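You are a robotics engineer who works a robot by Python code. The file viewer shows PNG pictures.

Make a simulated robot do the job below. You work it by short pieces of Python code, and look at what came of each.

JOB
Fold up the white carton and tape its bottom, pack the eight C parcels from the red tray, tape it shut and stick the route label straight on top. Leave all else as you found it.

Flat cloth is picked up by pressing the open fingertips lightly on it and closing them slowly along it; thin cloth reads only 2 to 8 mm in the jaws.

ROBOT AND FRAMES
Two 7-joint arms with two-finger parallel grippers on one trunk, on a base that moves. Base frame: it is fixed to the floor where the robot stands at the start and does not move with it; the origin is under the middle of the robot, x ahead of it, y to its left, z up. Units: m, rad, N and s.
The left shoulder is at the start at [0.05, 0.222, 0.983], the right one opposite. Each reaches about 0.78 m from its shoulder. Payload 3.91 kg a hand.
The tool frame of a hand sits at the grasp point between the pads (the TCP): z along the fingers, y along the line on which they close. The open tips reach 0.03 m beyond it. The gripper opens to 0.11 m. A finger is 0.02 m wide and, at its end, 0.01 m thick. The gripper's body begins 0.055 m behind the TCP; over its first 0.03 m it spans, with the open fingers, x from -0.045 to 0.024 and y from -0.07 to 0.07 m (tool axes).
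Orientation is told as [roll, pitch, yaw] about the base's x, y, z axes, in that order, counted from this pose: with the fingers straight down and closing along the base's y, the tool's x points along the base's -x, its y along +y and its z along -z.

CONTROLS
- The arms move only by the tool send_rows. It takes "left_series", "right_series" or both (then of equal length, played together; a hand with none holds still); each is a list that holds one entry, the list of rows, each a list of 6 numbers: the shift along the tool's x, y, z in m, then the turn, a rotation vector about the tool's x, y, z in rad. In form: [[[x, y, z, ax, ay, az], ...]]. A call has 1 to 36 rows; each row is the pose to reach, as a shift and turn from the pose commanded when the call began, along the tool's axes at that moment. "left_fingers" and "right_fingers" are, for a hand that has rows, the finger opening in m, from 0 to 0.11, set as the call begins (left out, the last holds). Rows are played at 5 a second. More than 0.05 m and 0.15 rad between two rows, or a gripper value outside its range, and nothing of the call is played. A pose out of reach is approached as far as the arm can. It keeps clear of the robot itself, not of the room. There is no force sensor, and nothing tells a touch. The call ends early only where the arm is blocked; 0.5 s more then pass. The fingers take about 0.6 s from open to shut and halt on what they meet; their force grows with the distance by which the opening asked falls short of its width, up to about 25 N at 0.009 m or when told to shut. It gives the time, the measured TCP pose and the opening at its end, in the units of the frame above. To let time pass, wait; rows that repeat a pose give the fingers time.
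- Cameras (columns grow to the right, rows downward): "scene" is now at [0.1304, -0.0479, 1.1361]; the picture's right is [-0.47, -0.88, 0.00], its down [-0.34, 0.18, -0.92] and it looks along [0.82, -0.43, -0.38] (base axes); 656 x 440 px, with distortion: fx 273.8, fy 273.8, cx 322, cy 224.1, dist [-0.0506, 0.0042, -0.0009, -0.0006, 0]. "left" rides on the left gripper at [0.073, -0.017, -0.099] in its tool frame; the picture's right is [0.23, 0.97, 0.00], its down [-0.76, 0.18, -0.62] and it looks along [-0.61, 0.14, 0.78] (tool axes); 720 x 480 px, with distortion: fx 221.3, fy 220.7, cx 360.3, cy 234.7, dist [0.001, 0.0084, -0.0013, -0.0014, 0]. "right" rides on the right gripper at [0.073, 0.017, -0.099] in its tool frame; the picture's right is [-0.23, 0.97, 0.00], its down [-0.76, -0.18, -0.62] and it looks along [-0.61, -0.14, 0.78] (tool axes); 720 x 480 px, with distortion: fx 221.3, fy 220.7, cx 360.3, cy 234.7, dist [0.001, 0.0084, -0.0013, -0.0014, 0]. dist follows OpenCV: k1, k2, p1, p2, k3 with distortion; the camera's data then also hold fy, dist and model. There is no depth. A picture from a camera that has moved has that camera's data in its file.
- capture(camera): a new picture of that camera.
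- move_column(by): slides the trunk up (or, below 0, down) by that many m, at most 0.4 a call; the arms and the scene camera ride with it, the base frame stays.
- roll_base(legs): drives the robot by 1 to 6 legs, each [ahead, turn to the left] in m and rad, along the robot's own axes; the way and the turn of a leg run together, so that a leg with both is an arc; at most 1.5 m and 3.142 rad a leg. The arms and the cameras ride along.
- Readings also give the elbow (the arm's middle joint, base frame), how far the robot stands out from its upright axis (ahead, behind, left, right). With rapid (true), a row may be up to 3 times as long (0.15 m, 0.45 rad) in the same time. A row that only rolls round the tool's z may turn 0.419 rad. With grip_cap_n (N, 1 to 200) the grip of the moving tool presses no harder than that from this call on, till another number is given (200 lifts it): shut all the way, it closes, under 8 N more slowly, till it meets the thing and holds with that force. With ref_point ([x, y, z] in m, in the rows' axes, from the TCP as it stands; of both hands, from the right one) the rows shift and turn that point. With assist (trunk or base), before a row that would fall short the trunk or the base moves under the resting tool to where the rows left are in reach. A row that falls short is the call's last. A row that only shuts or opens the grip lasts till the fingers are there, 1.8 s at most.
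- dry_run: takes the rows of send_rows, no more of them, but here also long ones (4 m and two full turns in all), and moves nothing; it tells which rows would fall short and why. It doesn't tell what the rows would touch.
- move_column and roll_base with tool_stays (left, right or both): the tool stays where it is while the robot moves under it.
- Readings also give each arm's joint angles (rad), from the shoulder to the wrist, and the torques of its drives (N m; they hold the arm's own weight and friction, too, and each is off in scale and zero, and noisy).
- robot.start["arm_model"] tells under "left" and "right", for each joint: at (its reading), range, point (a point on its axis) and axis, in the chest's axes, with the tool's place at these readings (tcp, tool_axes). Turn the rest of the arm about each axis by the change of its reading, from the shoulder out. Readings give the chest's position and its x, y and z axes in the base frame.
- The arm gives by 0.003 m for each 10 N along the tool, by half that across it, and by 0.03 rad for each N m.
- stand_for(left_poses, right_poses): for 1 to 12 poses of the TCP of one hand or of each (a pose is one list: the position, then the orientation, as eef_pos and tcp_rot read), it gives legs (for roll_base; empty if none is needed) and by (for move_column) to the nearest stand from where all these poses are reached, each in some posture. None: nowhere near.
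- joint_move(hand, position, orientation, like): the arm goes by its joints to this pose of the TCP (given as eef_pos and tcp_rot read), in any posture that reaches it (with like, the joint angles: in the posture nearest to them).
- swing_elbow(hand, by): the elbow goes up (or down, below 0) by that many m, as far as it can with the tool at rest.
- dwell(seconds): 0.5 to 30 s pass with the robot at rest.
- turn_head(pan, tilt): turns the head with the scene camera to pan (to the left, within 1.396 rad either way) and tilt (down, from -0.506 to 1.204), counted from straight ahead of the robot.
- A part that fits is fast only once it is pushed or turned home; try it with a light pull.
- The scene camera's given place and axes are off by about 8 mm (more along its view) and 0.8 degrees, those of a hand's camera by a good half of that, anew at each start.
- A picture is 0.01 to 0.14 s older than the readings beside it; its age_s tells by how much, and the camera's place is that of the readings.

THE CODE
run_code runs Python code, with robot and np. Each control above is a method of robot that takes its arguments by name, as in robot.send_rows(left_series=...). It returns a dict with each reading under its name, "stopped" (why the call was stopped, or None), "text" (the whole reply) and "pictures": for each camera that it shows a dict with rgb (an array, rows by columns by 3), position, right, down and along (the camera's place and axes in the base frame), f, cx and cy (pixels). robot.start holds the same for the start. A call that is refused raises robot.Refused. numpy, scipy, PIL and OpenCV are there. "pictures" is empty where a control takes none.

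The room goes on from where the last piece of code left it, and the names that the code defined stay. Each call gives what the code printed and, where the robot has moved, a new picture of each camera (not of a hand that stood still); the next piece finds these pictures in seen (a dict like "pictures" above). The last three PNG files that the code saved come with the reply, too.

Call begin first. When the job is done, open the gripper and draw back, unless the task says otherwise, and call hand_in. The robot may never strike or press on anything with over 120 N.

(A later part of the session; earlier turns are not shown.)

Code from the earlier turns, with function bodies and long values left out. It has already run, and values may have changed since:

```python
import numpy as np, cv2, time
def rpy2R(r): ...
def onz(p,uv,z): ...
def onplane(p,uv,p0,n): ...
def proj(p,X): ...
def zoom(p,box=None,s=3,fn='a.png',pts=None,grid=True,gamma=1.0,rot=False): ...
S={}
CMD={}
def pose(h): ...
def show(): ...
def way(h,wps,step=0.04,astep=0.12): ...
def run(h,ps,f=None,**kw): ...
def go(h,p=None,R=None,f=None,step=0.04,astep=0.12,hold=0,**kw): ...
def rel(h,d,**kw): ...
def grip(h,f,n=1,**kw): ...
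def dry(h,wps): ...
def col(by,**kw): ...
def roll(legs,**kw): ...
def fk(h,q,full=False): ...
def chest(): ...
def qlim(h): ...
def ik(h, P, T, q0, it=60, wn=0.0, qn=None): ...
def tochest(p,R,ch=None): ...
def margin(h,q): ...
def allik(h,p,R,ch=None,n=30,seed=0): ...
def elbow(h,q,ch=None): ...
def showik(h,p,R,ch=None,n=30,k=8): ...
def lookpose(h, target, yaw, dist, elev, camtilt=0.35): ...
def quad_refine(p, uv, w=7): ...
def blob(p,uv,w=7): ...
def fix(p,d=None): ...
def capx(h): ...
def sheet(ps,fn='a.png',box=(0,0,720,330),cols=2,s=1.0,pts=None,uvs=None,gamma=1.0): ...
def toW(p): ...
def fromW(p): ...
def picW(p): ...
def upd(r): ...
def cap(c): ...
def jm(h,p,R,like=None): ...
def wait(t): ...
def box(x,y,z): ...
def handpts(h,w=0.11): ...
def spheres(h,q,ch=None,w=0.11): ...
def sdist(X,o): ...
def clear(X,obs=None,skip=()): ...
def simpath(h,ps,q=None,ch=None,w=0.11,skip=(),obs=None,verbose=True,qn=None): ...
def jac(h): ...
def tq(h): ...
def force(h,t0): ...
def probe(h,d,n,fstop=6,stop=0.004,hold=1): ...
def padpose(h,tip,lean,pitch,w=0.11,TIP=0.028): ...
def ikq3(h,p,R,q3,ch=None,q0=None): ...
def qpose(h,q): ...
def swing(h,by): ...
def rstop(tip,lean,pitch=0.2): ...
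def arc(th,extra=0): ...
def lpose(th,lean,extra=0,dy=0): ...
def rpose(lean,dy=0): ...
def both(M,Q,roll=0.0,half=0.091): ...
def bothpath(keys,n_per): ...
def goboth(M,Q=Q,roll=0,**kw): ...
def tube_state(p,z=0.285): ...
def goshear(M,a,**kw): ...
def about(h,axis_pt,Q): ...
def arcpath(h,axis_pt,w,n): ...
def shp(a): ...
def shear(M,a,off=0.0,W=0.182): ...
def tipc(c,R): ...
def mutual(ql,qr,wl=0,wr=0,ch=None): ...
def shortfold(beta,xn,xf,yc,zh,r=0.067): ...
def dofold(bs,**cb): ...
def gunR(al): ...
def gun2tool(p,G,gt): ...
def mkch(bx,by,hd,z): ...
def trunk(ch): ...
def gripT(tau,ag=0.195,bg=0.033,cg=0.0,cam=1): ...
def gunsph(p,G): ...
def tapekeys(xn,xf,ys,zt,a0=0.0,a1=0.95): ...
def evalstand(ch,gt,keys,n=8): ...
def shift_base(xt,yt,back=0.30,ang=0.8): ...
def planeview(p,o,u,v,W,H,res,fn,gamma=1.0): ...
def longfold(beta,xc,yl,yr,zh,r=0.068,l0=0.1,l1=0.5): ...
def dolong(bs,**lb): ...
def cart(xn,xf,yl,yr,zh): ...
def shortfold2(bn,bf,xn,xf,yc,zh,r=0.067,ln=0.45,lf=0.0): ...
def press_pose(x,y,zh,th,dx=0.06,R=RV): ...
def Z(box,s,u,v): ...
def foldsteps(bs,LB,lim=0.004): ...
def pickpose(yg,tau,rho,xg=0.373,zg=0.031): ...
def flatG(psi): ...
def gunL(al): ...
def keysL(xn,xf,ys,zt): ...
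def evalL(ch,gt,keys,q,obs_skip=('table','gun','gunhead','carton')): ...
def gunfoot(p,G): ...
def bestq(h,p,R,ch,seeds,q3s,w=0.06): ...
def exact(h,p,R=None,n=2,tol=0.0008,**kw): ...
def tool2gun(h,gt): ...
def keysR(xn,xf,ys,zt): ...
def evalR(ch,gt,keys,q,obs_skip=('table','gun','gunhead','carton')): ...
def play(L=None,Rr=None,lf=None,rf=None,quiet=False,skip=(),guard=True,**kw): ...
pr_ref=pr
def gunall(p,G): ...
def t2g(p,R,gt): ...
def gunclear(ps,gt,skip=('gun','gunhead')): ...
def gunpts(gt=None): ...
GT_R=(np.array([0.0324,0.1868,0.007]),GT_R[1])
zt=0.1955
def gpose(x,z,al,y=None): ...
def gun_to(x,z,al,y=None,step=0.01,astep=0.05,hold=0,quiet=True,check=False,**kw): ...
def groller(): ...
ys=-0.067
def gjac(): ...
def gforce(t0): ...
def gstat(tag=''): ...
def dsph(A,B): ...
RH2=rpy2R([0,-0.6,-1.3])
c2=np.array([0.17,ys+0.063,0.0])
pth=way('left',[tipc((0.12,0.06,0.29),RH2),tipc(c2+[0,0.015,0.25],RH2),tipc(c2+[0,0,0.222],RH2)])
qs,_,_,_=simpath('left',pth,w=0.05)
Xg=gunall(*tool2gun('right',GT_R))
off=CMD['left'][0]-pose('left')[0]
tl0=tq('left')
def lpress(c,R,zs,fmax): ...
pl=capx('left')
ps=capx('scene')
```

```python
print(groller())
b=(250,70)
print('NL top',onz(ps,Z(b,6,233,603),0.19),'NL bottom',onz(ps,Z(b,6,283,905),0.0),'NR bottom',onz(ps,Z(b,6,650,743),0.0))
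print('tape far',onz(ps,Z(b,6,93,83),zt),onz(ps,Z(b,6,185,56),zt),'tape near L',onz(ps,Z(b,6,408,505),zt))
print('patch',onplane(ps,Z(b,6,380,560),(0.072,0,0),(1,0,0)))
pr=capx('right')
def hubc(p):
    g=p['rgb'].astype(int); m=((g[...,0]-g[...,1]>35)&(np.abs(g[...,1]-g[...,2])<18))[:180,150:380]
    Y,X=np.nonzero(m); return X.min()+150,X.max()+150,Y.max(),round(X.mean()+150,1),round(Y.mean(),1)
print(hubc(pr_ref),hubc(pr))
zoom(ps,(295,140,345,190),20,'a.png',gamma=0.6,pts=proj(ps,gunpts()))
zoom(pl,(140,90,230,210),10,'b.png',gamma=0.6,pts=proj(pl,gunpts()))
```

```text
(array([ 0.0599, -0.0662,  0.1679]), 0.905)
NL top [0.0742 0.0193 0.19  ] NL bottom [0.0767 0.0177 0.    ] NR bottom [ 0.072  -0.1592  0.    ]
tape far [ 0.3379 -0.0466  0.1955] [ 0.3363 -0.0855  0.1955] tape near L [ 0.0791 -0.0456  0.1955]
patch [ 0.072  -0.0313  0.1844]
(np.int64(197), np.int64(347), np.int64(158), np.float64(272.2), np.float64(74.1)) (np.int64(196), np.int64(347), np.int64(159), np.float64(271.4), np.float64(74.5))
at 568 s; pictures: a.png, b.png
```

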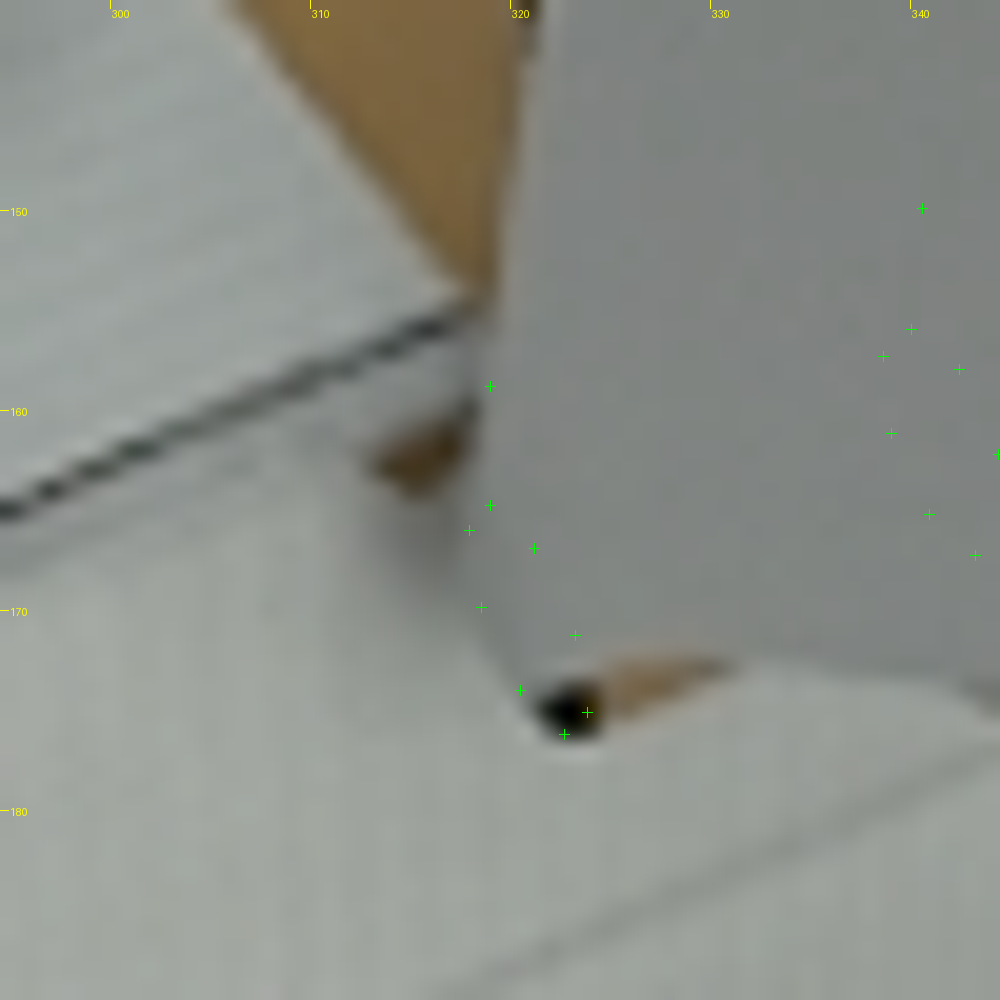

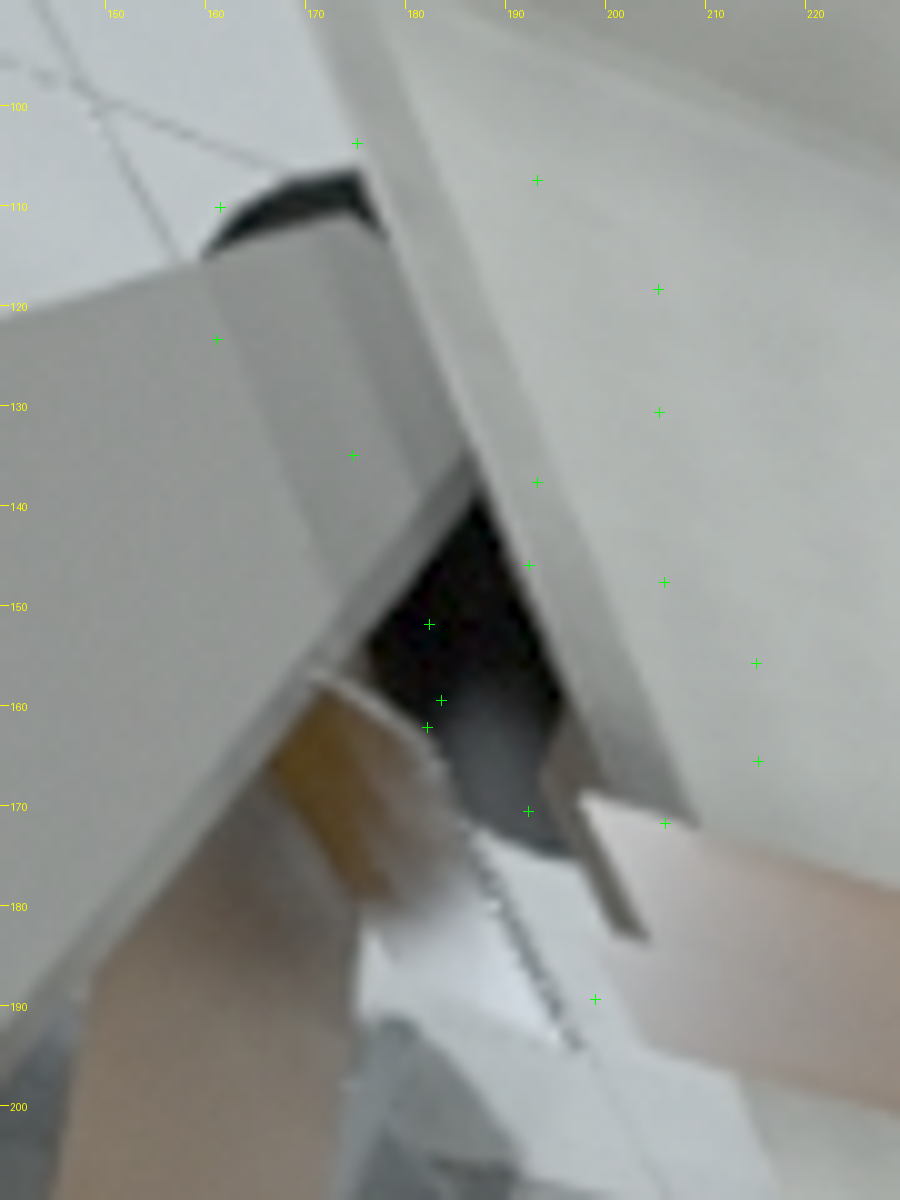

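```python
lpress(c2,RH2,(0.199,),30)
tr0=tq('right')
for x,z,al in ((0.063,0.168,0.92),(0.0635,0.155,0.92),(0.0635,0.141,0.92),(0.0635,0.129,0.92)):
    ok=gun_to(x,z,al,step=0.005,astep=0.04); gstat()
    if not ok: break
pl=capx('left'); ps=capx('scene')
zoom(pl,(60,20,360,260),4,'a.png',gamma=0.6)
zoom(ps,(250,70,400,240),6,'b.png',gamma=0.6)
```

```text
0.199 tip z 0.2060 [ 0.6 -0.   6.9] [ 1.   1.  12.3]
 cmd x 0.0630 z 0.1680 al 0.92 err mm [-3.2  0.8 -3.6] dal -0.019 F [-4.4 -1.6  2.6] w 0.022 FL [ 1.   1.4 13.8]
 cmd x 0.0635 z 0.1550 al 0.92 err mm [-2.3  0.7 -3. ] dal -0.019 F [-2.3 -0.7  0.5] w 0.022 FL [ 1.4  0.7 13. ]
 cmd x 0.0635 z 0.1410 al 0.92 err mm [-3.2  0.7 -2.3] dal -0.018 F [-2.  -0.8  0.9] w 0.022 FL [ 0.4  2.2 13.7]
 cmd x 0.0635 z 0.1290 al 0.92 err mm [-3.5  1.4 -2.8] dal -0.019 F [-1.3 -0.4 -0.2] w 0.022 FL [ 1.4  0.9 12.9]
at 572 s; pictures: scene, right, a.png, b.png
```

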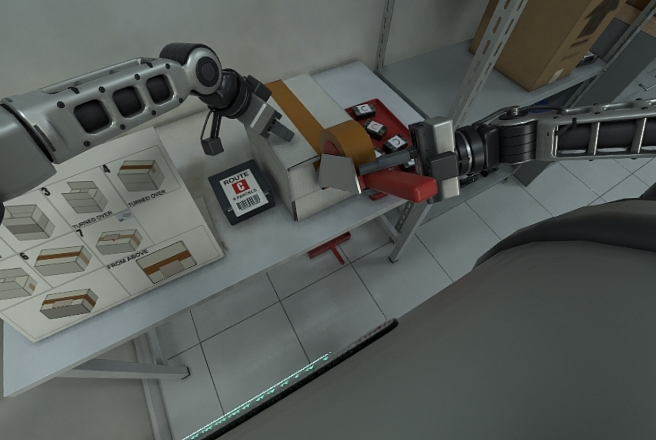

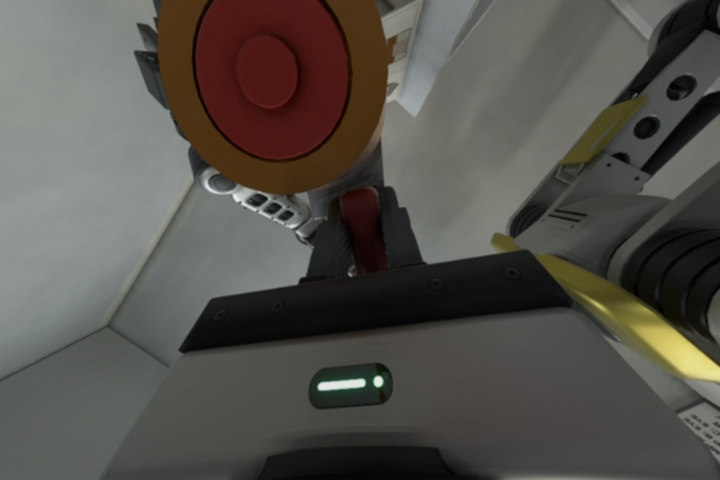

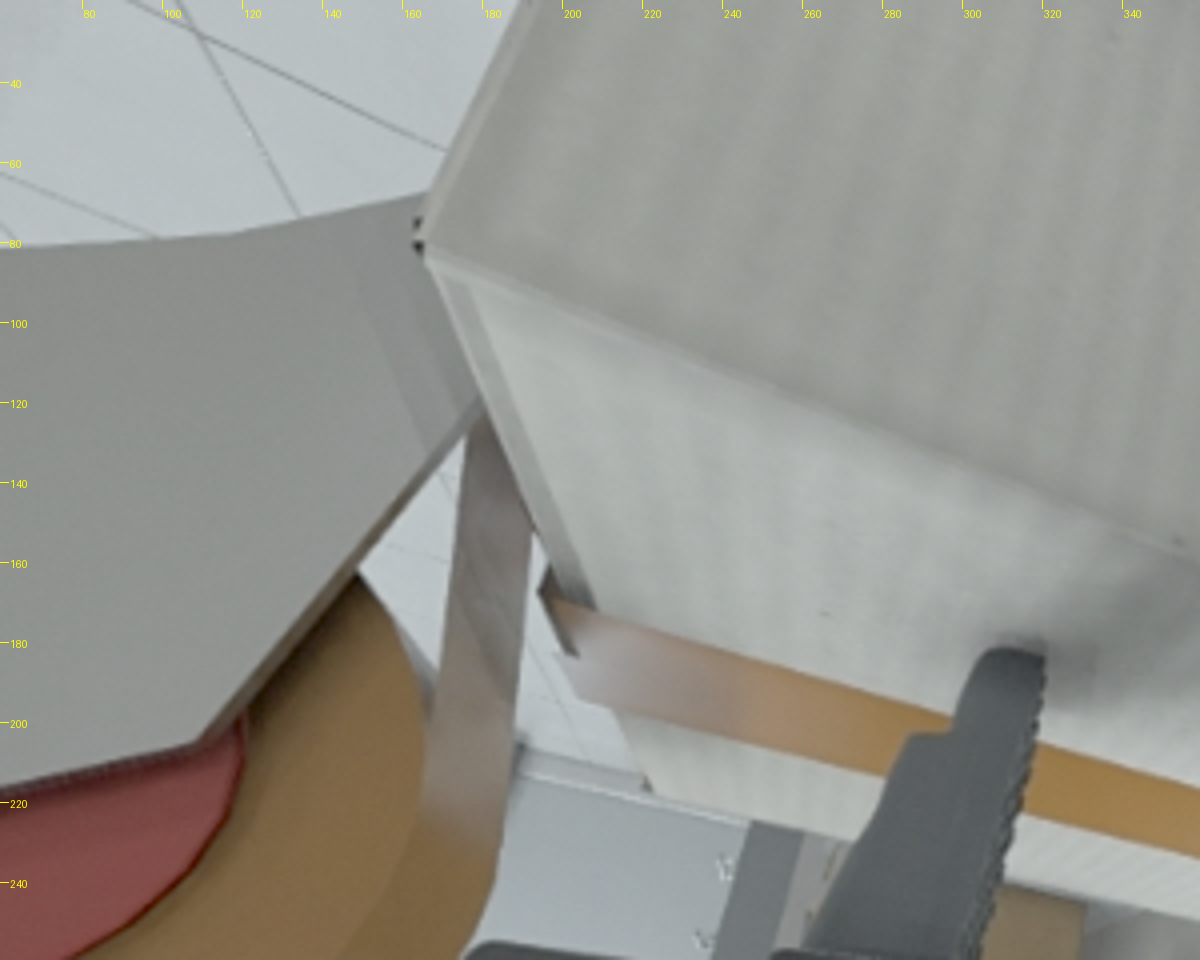

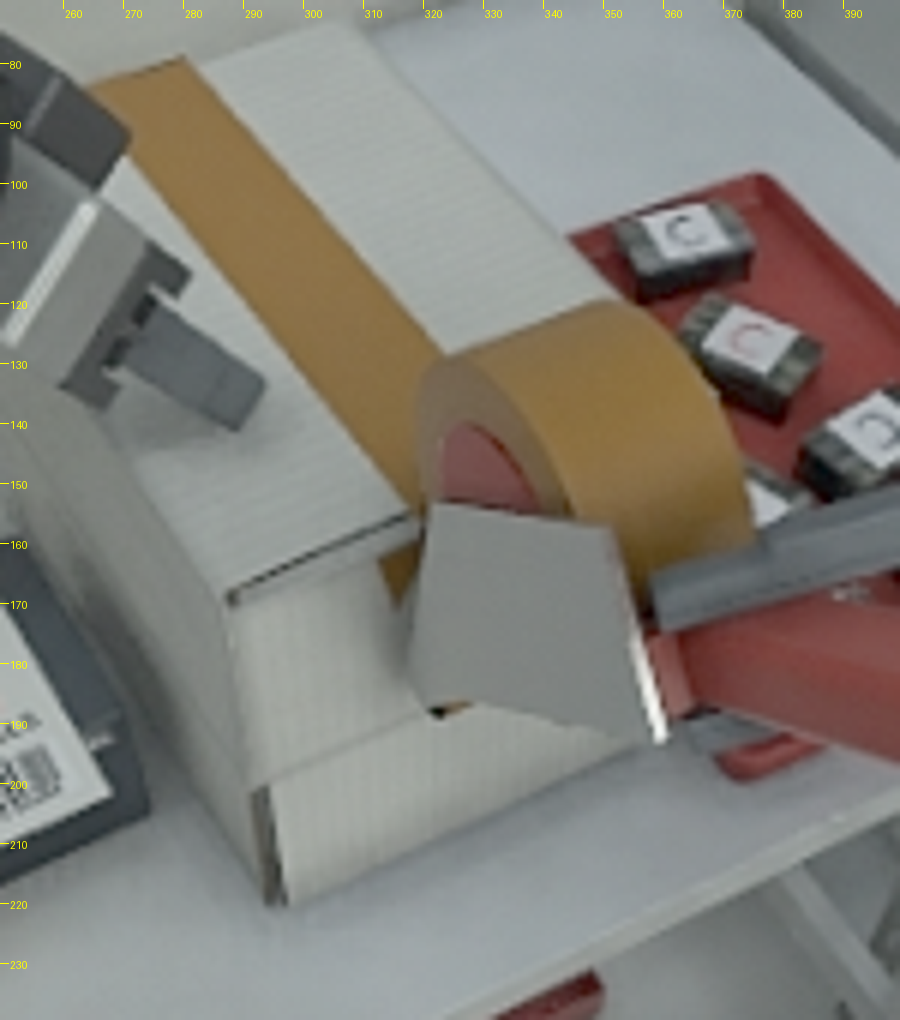

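```python
tr0=tq('right')
for x,z,al in ((0.0635,0.129,0.82),(0.0635,0.129,0.74),(0.0635,0.129,0.68),(0.0635,0.129,0.63)):
    ok=gun_to(x,z,al,step=0.005,astep=0.03,hold=1); gstat()
    if not ok: break
pl=capx('left'); ps=capx('scene')
zoom(pl,(60,20,360,300),4,'a.png',gamma=0.6)
zoom(ps,(250,70,400,240),6,'b.png',gamma=0.6)
```

```text
cmd x 0.0635 z 0.1290 al 0.82 err mm [-3.5  0.6 -2.5] dal -0.020 F [-0.3  0.1  0.1] w 0.022 FL [ 1.9  0.2 12.7]
 cmd x 0.0635 z 0.1290 al 0.74 err mm [-2.7  0.1 -1.8] dal -0.015 F [-2.  -0.1  0.3] w 0.022 FL [ 1.3  1.7 13.7]
 cmd x 0.0635 z 0.1290 al 0.68 err mm [-7.5  1.9 -0.7] dal -0.023 F [-7.9 -0.6  6. ] w 0.0221 FL [ 2.4  1.5 12.7]
 cmd x 0.0635 z 0.1290 al 0.63 err mm [-8.1  2.1  1.8] dal -0.023 F [-10.3  -0.2   7.5] w 0.0222 FL [ 2.9  2.2 12.8]
at 575 s; pictures: scene, right, a.png, b.png
```

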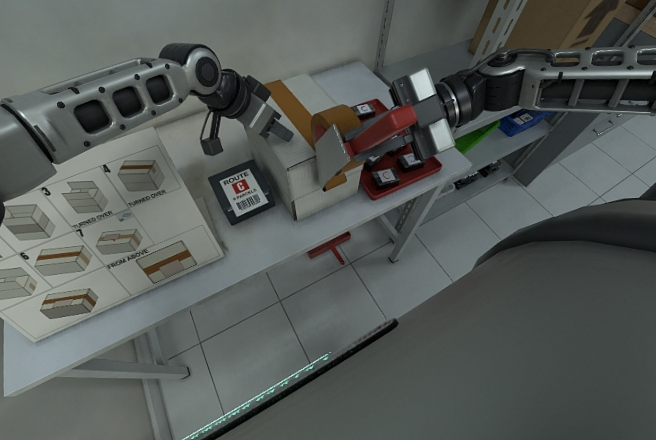

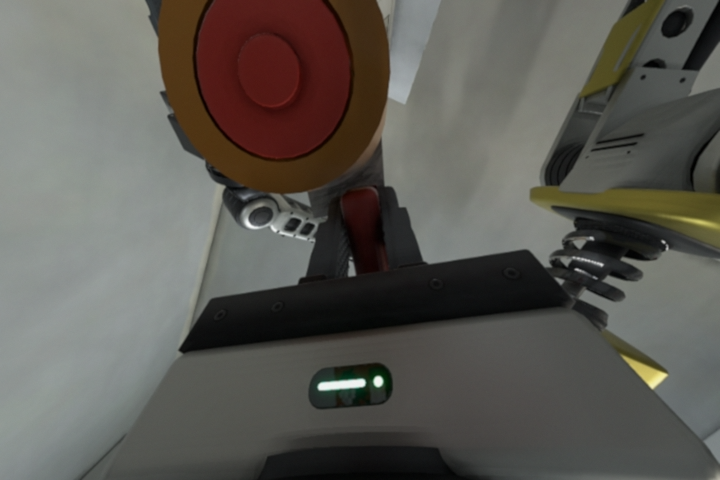

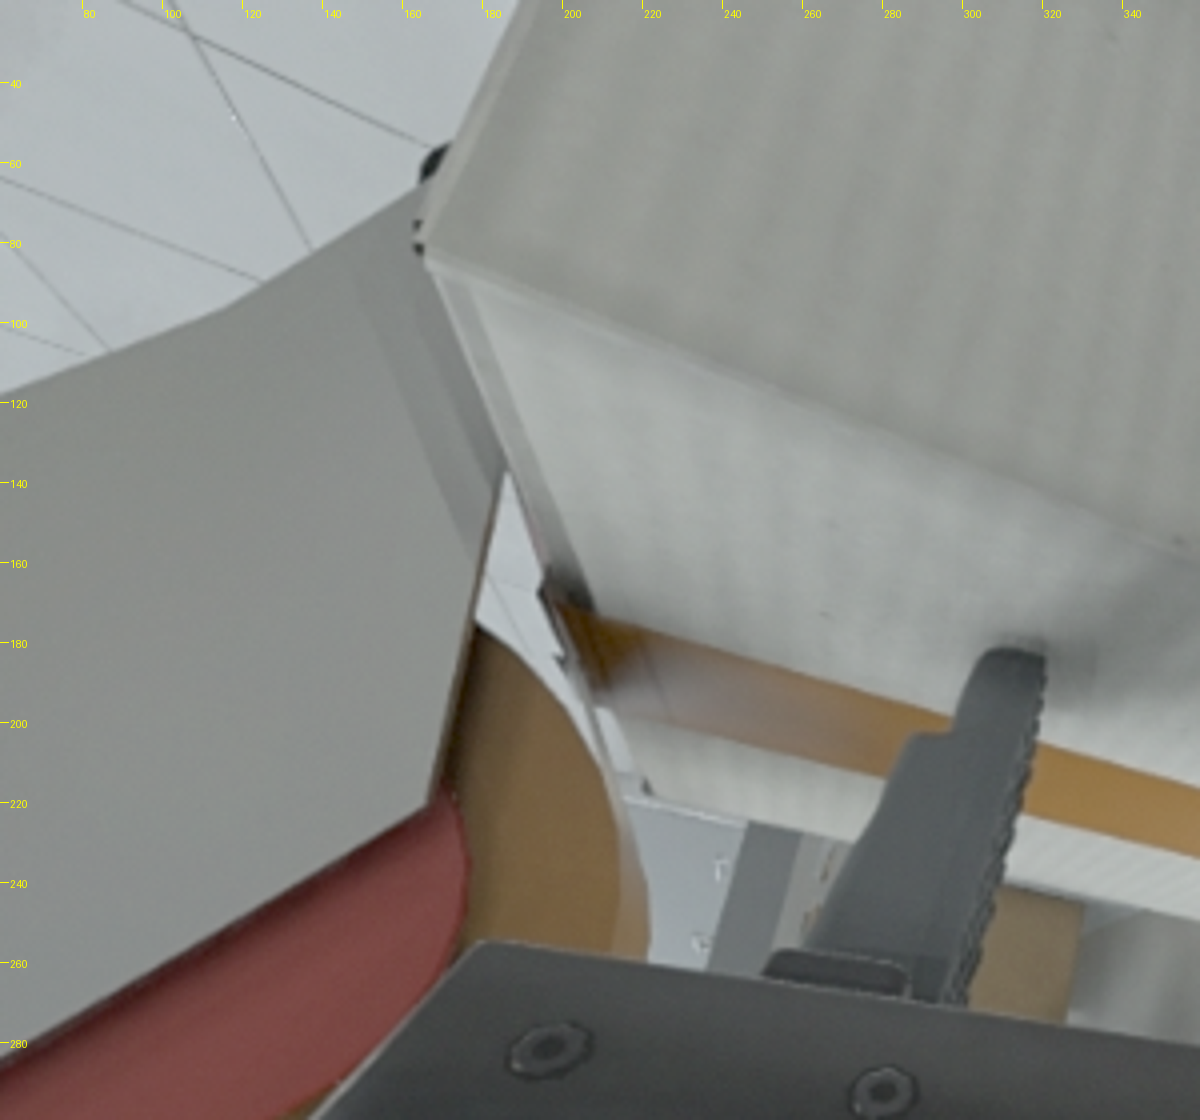

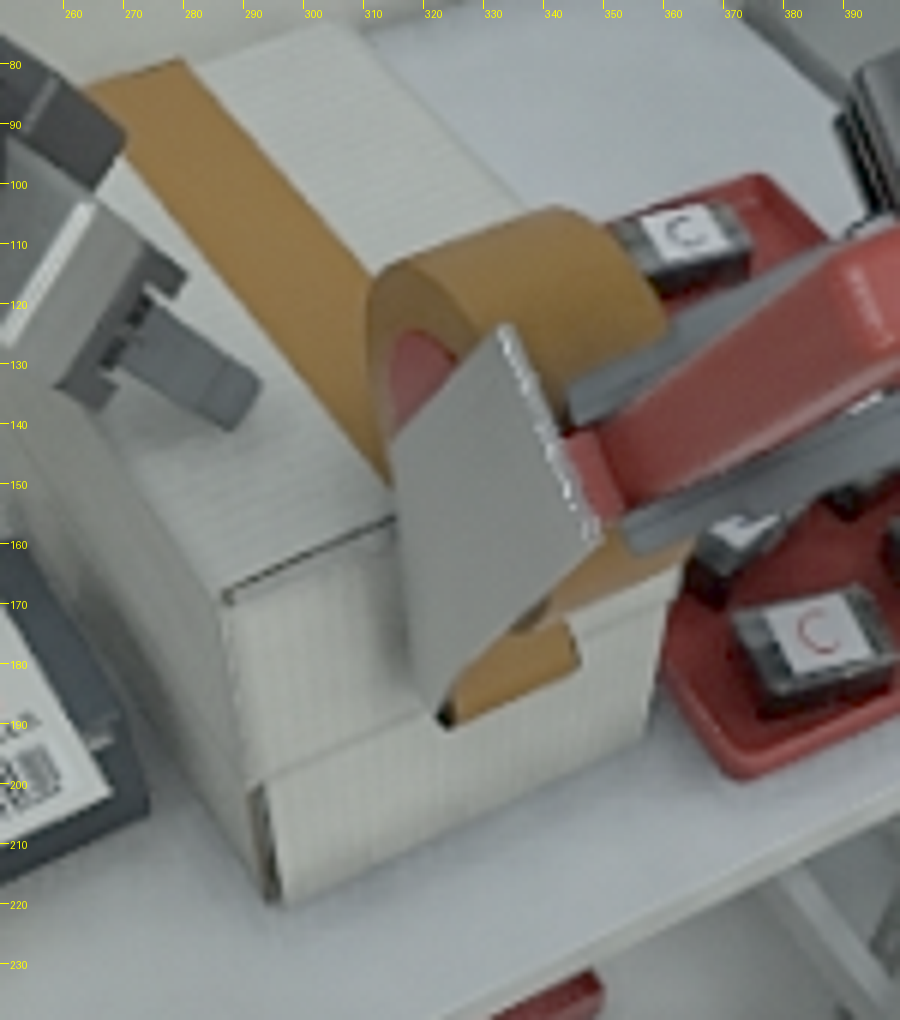

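```python
for x,z,al in ((0.055,0.129,0.63),(0.047,0.129,0.63),(0.035,0.129,0.63)):
    ok=gun_to(x,z,al,step=0.004,astep=0.03,hold=1); gstat()
pl=capx('left'); ps=capx('scene')
zoom(pl,(60,20,360,300),4,'a.png',gamma=0.6)
zoom(ps,(280,120,380,220),10,'b.png',gamma=0.6)
```

```text
cmd x 0.0550 z 0.1290 al 0.63 err mm [0.6 1.5 0. ] dal -0.001 F [0.4 1.5 0.3] w 0.0221 FL [-0.   2.4 14.5]
 cmd x 0.0470 z 0.1290 al 0.63 err mm [2.  0.4 0.2] dal -0.001 F [ 1.4  1.2 -1.1] w 0.0219 FL [-0.1  2.5 14.6]
 cmd x 0.0350 z 0.1290 al 0.63 err mm [-0.6  1.3  0. ] dal -0.001 F [ 1.6  1.4 -0.8] w 0.0219 FL [ 0.2  2.3 14.2]
at 578 s; pictures: scene, right, a.png, b.png
```

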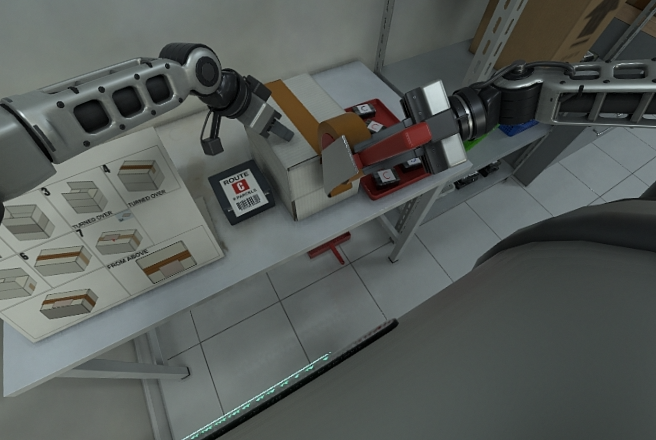

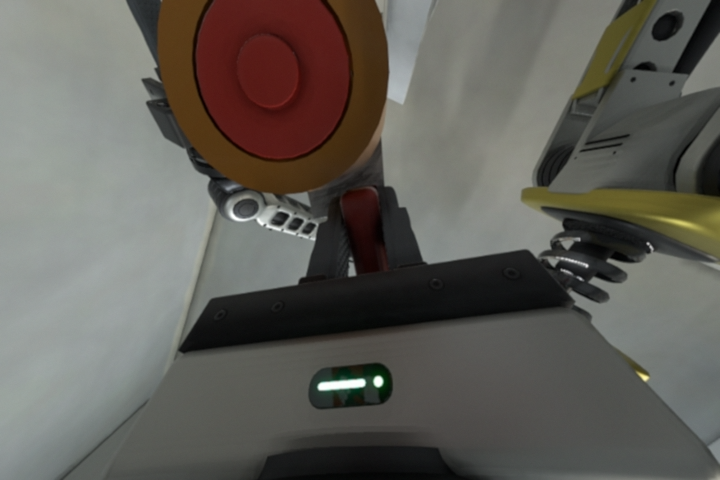

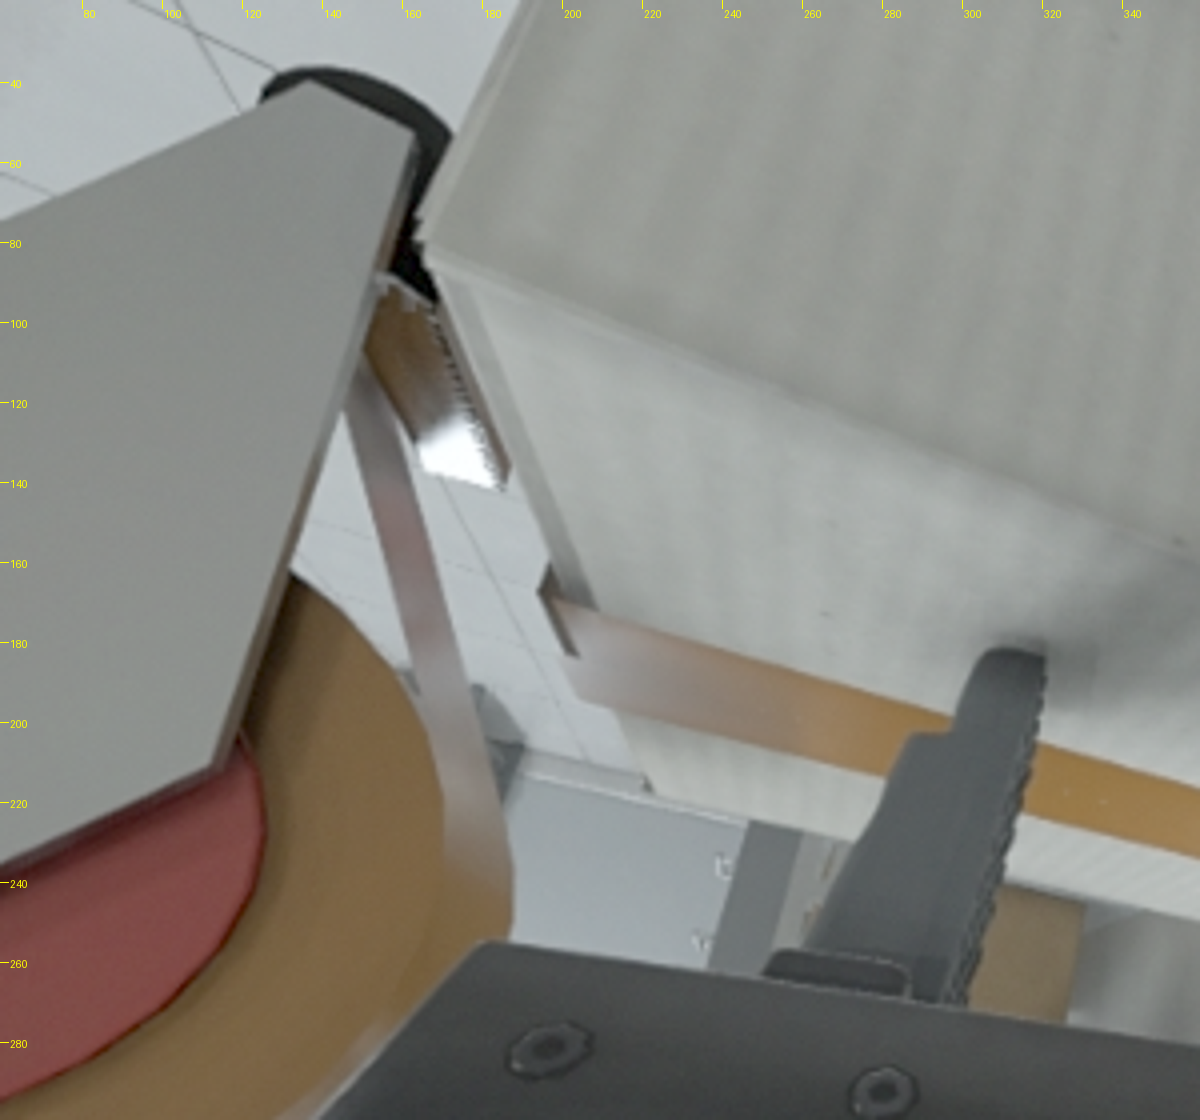

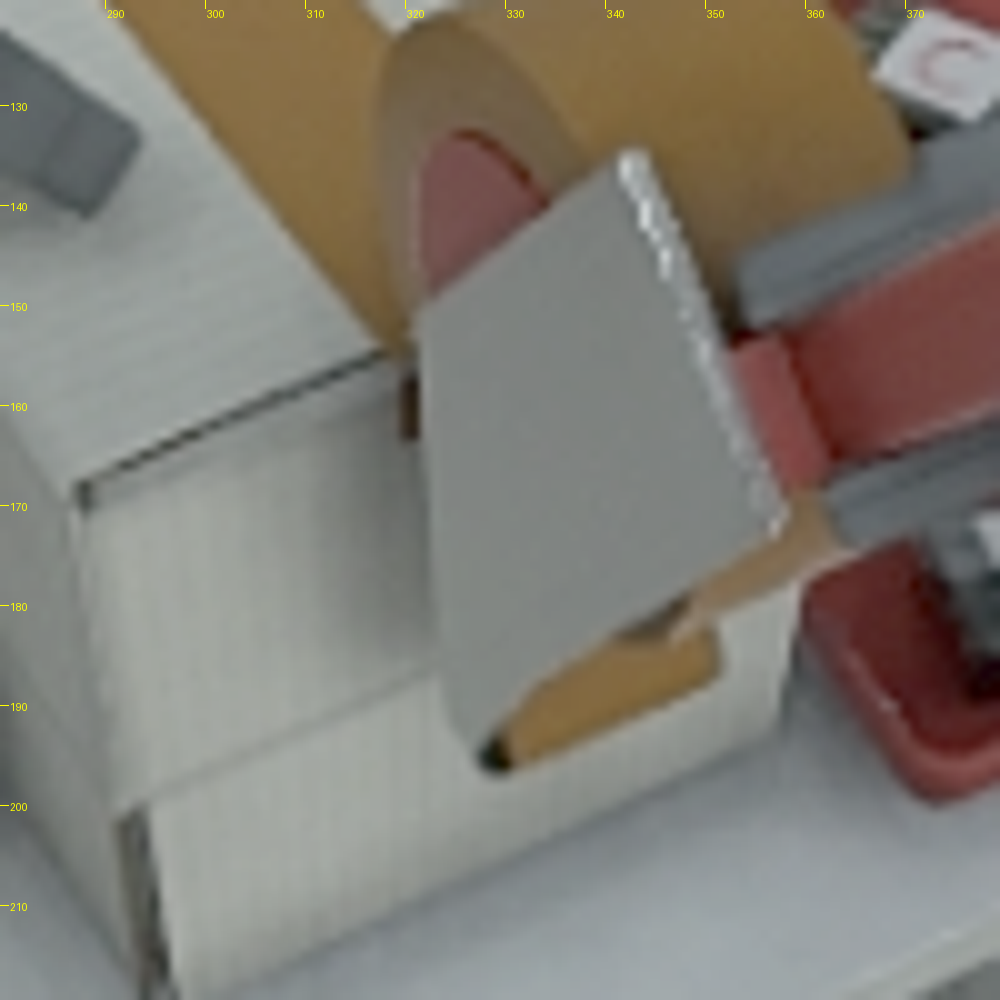

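```python
H2_CMD=(CMD['left'][0].copy(),CMD['left'][1].copy())
rel('left',(0,0,0.012),step=0.004,skip=('carton',),quiet=True)
rel('left',(0,0.02,0.05),step=0.02,skip=('carton',),quiet=True)
Rv=rpy2R([0,-0.45,-1.3])
pth=way('left',[((0.09,0.08,0.28),Rv),((0.03,0.07,0.20),Rv)])
qs,_,_,_=simpath('left',pth,w=0.11); Xg=gunall(*tool2gun('right',GT_R))
print(min(mutual(q,np.array(S['right_joint angles']),0.11,0.022) for q in qs),min(dsph(spheres('left',q,w=0.11),Xg) for q in qs))
run('left',pth,f=0.09)
pl=capx('left'); uv=proj(pl,[0.055,ys,0.15]); print(uv)
zoom(pl,(uv[0]-70,uv[1]-70,uv[0]+70,uv[1]+70),8,'a.png',gamma=0.6,rot=True)
```

```text
left n 6 ikerr 0.000 margin 0.51 clear (0.041, 'carton', 5) q [ 1.58  0.18 -1.94  1.74  1.35 -0.77  0.36]
0.08917486685722104 0.04837334989902131
left at [0.0296 0.0706 0.1998] rpy [-0.001 -0.455 -1.297] err mm [-0.4  0.6 -0.2] rot [-0.005 -0.     0.003] w 0.0902
[329.3753 237.4636]
at 582 s; pictures: scene, left, a.png
```

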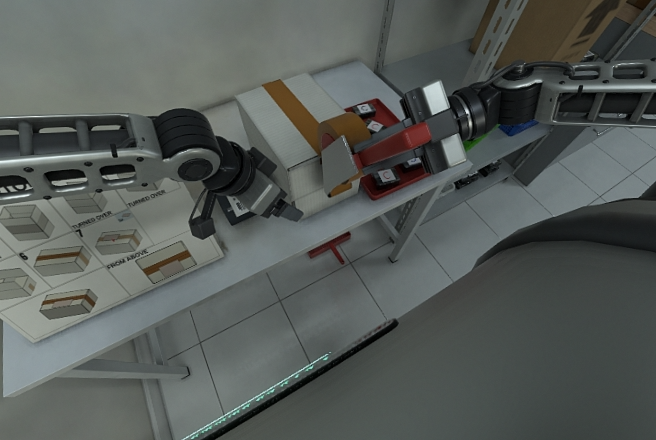

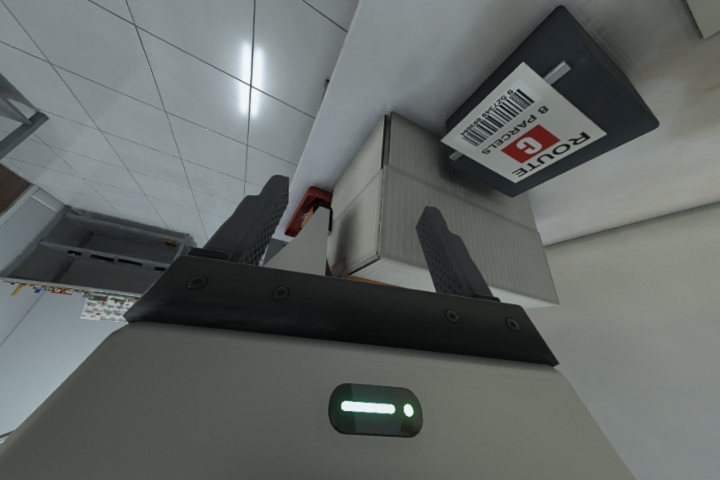

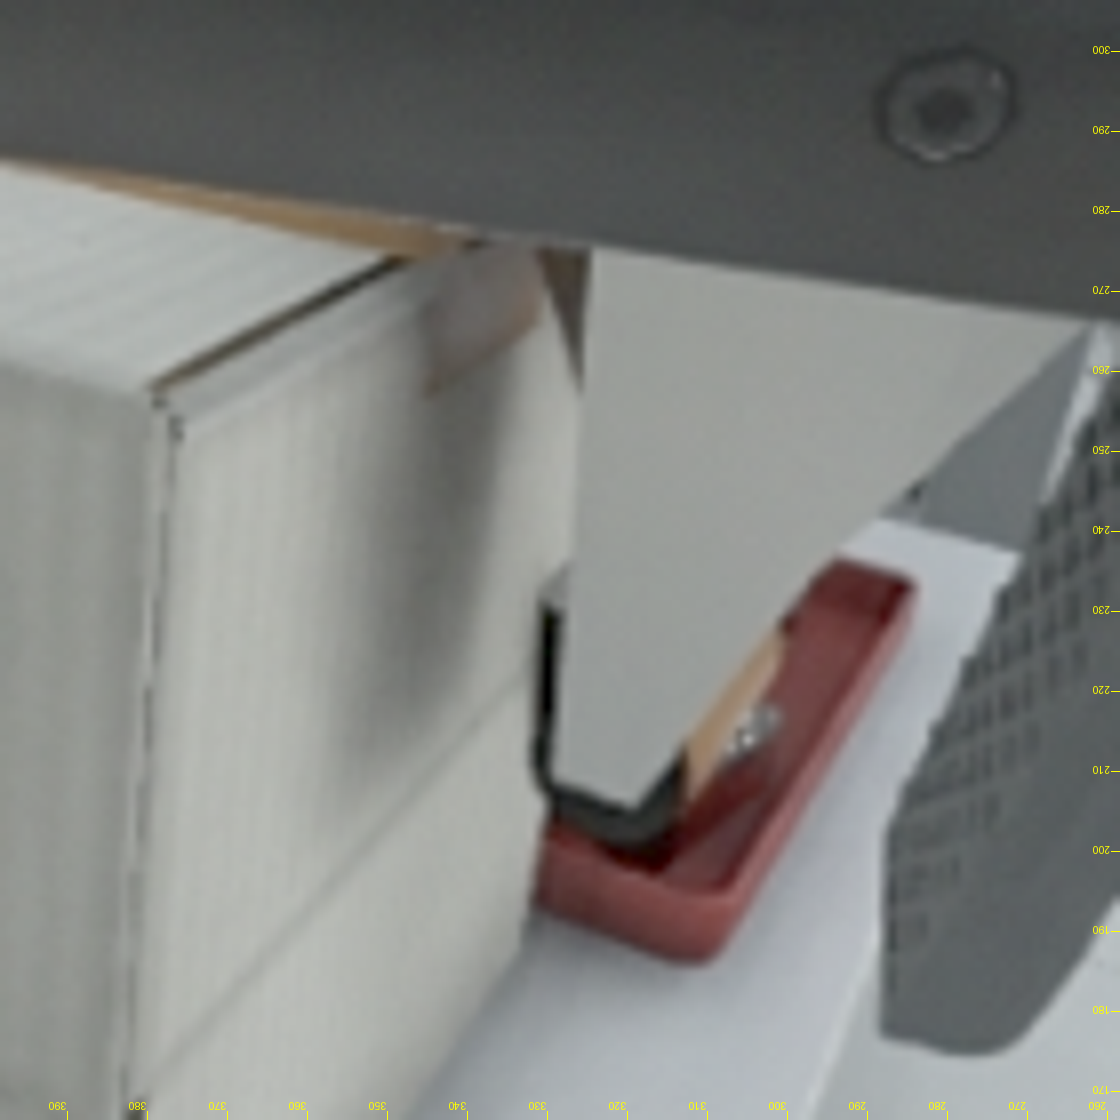

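```python
gun_to(0.01,0.14,0.6,step=0.01)
gun_to(0.0,0.27,0.4,y=-0.17,step=0.03,check=True)
Rv=rpy2R([0,-0.6,-0.5])
pth=way('left',[((0.0,0.02,0.20),Rv),((0.02,-0.03,0.19),Rv)])
qs,_,_,_=simpath('left',pth,w=0.11); Xg=gunall(*tool2gun('right',GT_R))
print(min(mutual(q,np.array(S['right_joint angles']),0.11,0.022) for q in qs),min(dsph(spheres('left',q,w=0.11),Xg) for q in qs))
run('left',pth,f=0.11)
pl=capx('left'); ps=capx('scene')
planeview(pl,(0.072,0.03,0.21),(0,-1,0),(0,0,-1),0.2,0.14,0.0002,'a.png',gamma=0.7)
zoom(ps,(250,70,400,240),6,'b.png',gamma=0.6)
```

```text
gunclear (0.041, 'carton', 0)
left n 9 ikerr 0.000 margin 0.16 clear (-0.004, 'carton', 8) q [ 1.4  -0.24 -1.89  1.52  0.79 -1.19  1.51]
0.15054885119009254 0.05614173629853278
Traceback (most recent call last):
  File "code162", line 7, in <module>
    run('left',pth,f=0.11)
    ~~~^^^^^^^^^^^^^^^^^^^
  File "code131", line 7, in play
    if worst[0]<GUARD['min'] or me>GUARD.get('ik',0.012): raise RuntimeError('guard %s %s ikerr %.3f'%(h,worst,me))
                                                          ^^^^^^^^^^^^^^^^^^^^^^^^^^^^^^^^^^^^^^^^^^^^^^^^^^^^^^^^^
RuntimeError: guard left (-0.004, 'carton', 8) ikerr 0.000
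at 584 s; pictures: scene, right
```

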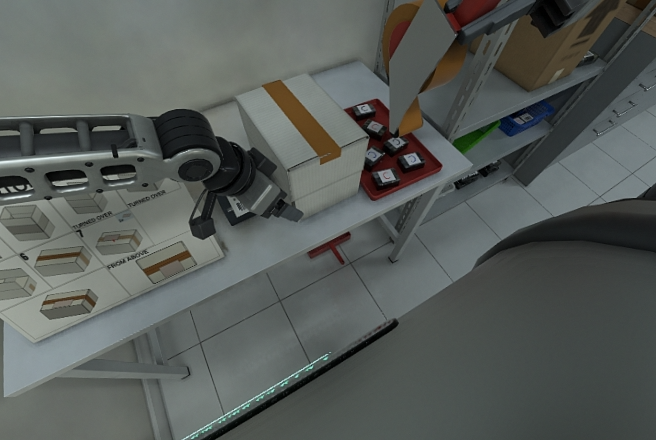

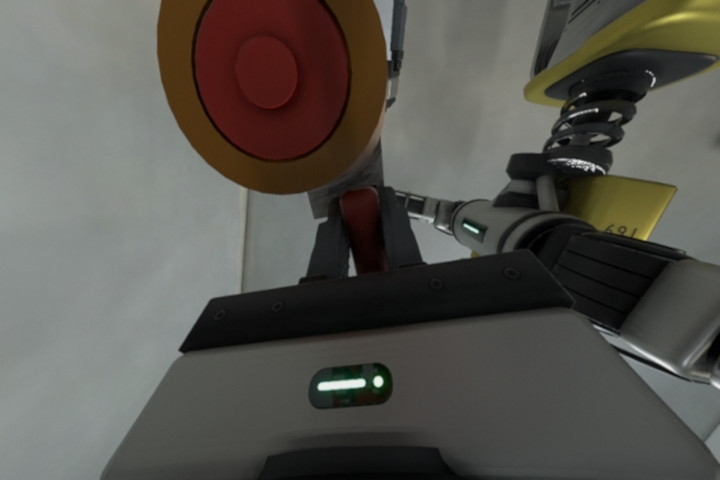

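```python
pth=way('left',[((-0.01,0.05,0.21),rpy2R([0,-0.5,-1.0])),((-0.01,-0.01,0.215),Rv)])
run('left',pth,f=0.09)
pl=capx('left'); ps=capx('scene')
planeview(pl,(0.072,0.03,0.21),(0,-1,0),(0,0,-1),0.2,0.14,0.0002,'a.png',gamma=0.7)
zoom(ps,(250,70,400,240),6,'b.png',gamma=0.6)
```

```text
left at [-0.0098 -0.009   0.216 ] rpy [ 0.001 -0.595 -0.502] err mm [0.2 1.  1. ] rot [ 0.003  0.004 -0.001] w 0.0902
at 586 s; pictures: scene, left, a.png, b.png
```

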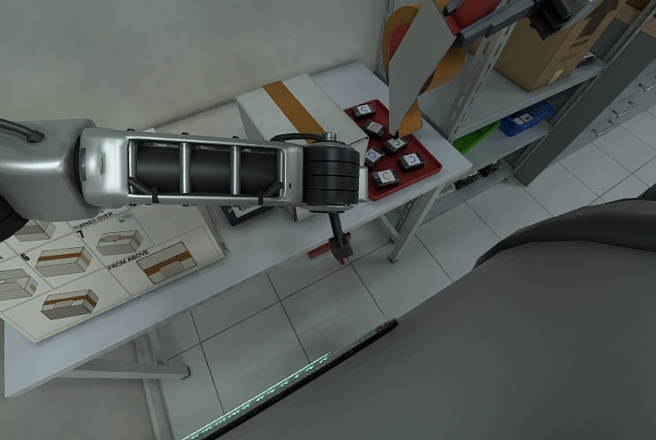

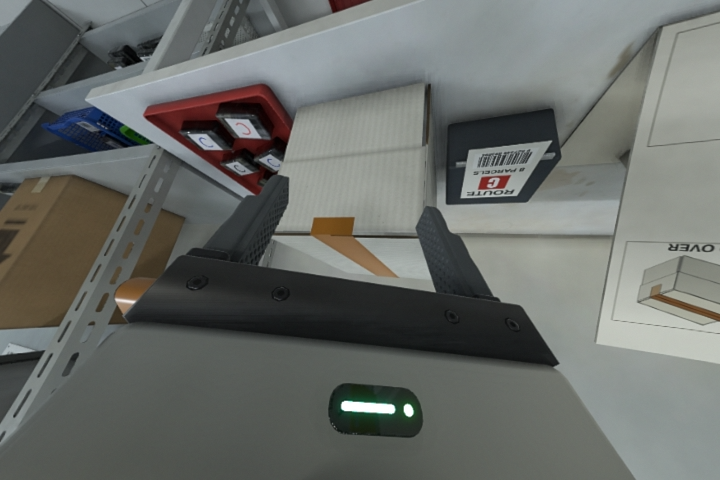

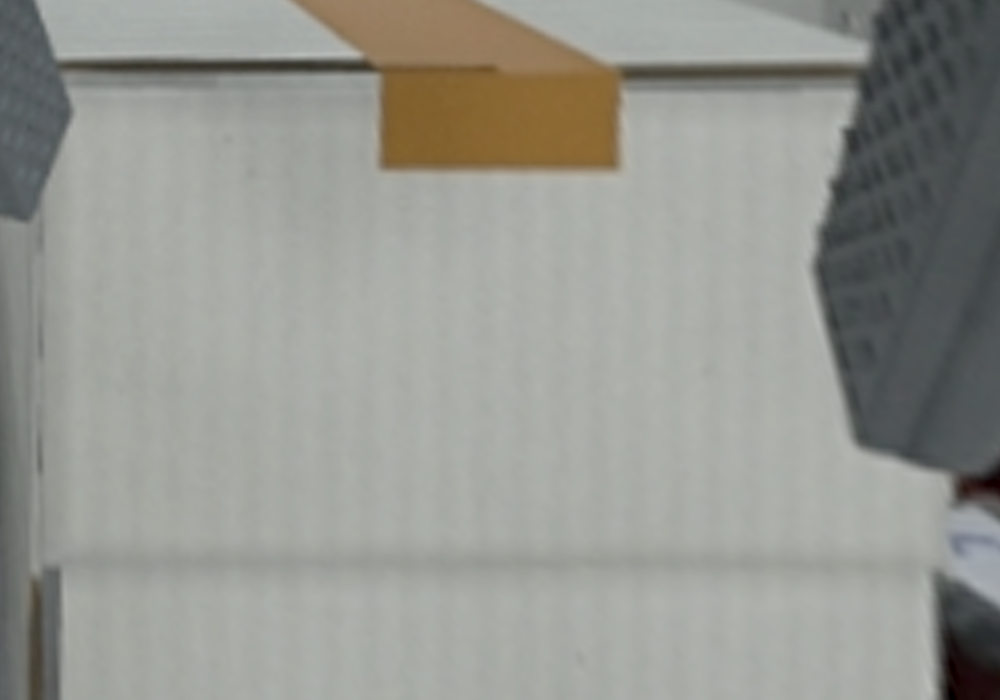

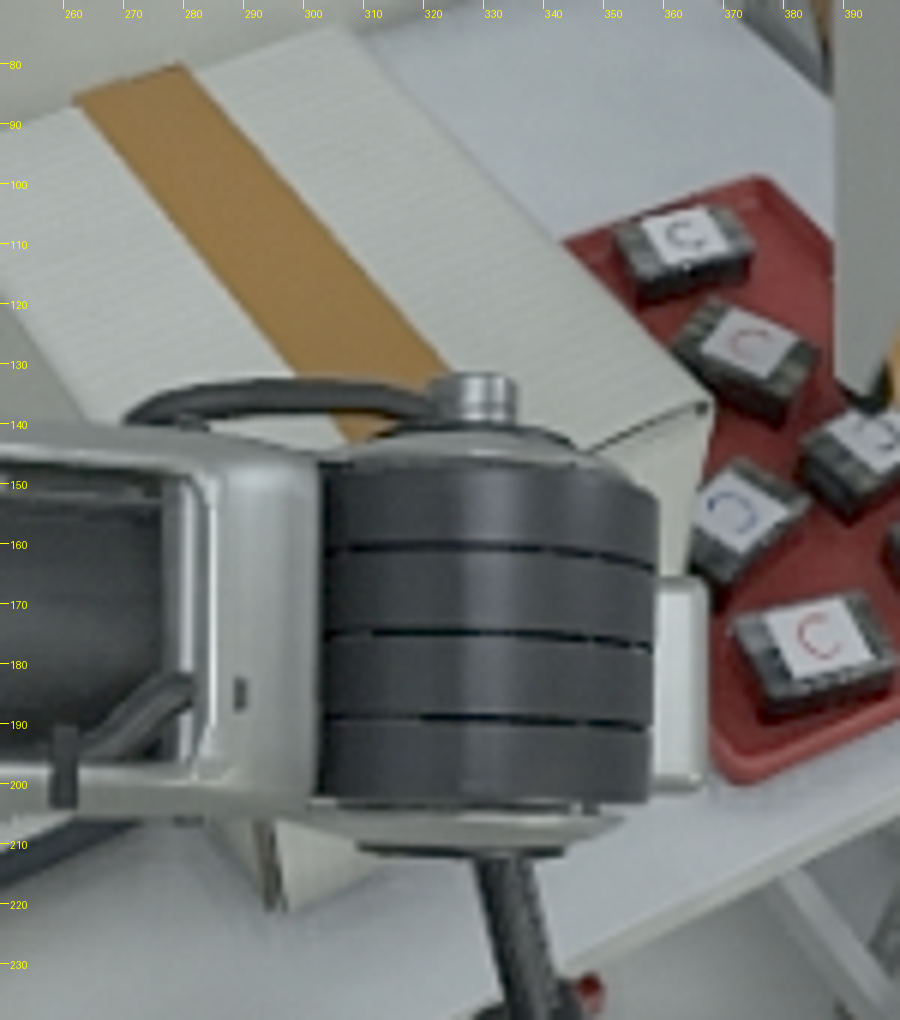

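```python
ys=-0.0695; xn=0.072
RH3=rpy2R([0,-0.6,-1.0]); c3=np.array([0.12,ys+0.066,0.0])
pth=way('left',[((0.0,0.03,0.28),rpy2R([0,-0.6,-0.8])),tipc(c3+[0,0.01,0.26],RH3),tipc(c3+[0,0,0.222],RH3)])
run('left',pth,f=0.03)
exact('left',*tipc(c3+[0,0,0.215],RH3))
off=CMD['left'][0]-pose('left')[0]; tl0=tq('left')
lpress(c3,RH3,(0.207,0.203,0.200,0.198),13)
XL=spheres('left',S['left_joint angles'],w=0.03)
for x,z,al in ((0.11,0.24,0.7),(0.11,0.204,0.7),(0.07,0.204,0.92),(0.06,0.12,0.92),(0.06,0.12,0.65)):
    q,e=ik('right',*tochest(*gpose(x,z,al)),S['right_joint angles'])
    print(x,z,al,round(dsph(XL,gunall(np.array([x,ys,z]),gunR(al))),3),round(mutual(np.array(S['left_joint angles']),q,0.03,0.022),3),round(margin('right',q).min(),2))
```

```text
left at [0.1148 0.0082 0.2376] rpy [-0.002 -0.604 -1.002] err mm [ 0.6  2.7 -0.1] rot [-0.004 -0.001 -0.003] w 0.0298
left at [0.1147 0.0048 0.2313] [-0.001 -0.602 -1.001] w 0.0298 cmd [0.114  0.0032 0.2313]
0.207 tip z 0.2071 [0.2 0.2 0.1] [-1.1  2.4  2.2]
0.203 tip z 0.2057 [-0.9 -0.7  2.6] [0.7 0.6 6.6]
0.2 tip z 0.2055 [-1.1 -1.3  5.4] [-0.   1.3 11. ]
0.198 tip z 0.2054 [-1.1 -1.2  7.2] [-0.3  1.2 15.2]
0.11 0.24 0.7 0.022 0.07 0.42
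0.11 0.204 0.7 0.007 0.052 0.44
0.07 0.204 0.92 0.008 0.086 0.22
0.06 0.12 0.92 0.027 0.092 0.33
0.06 0.12 0.65 0.016 0.057 0.4
at 592 s; pictures: scene, left
```

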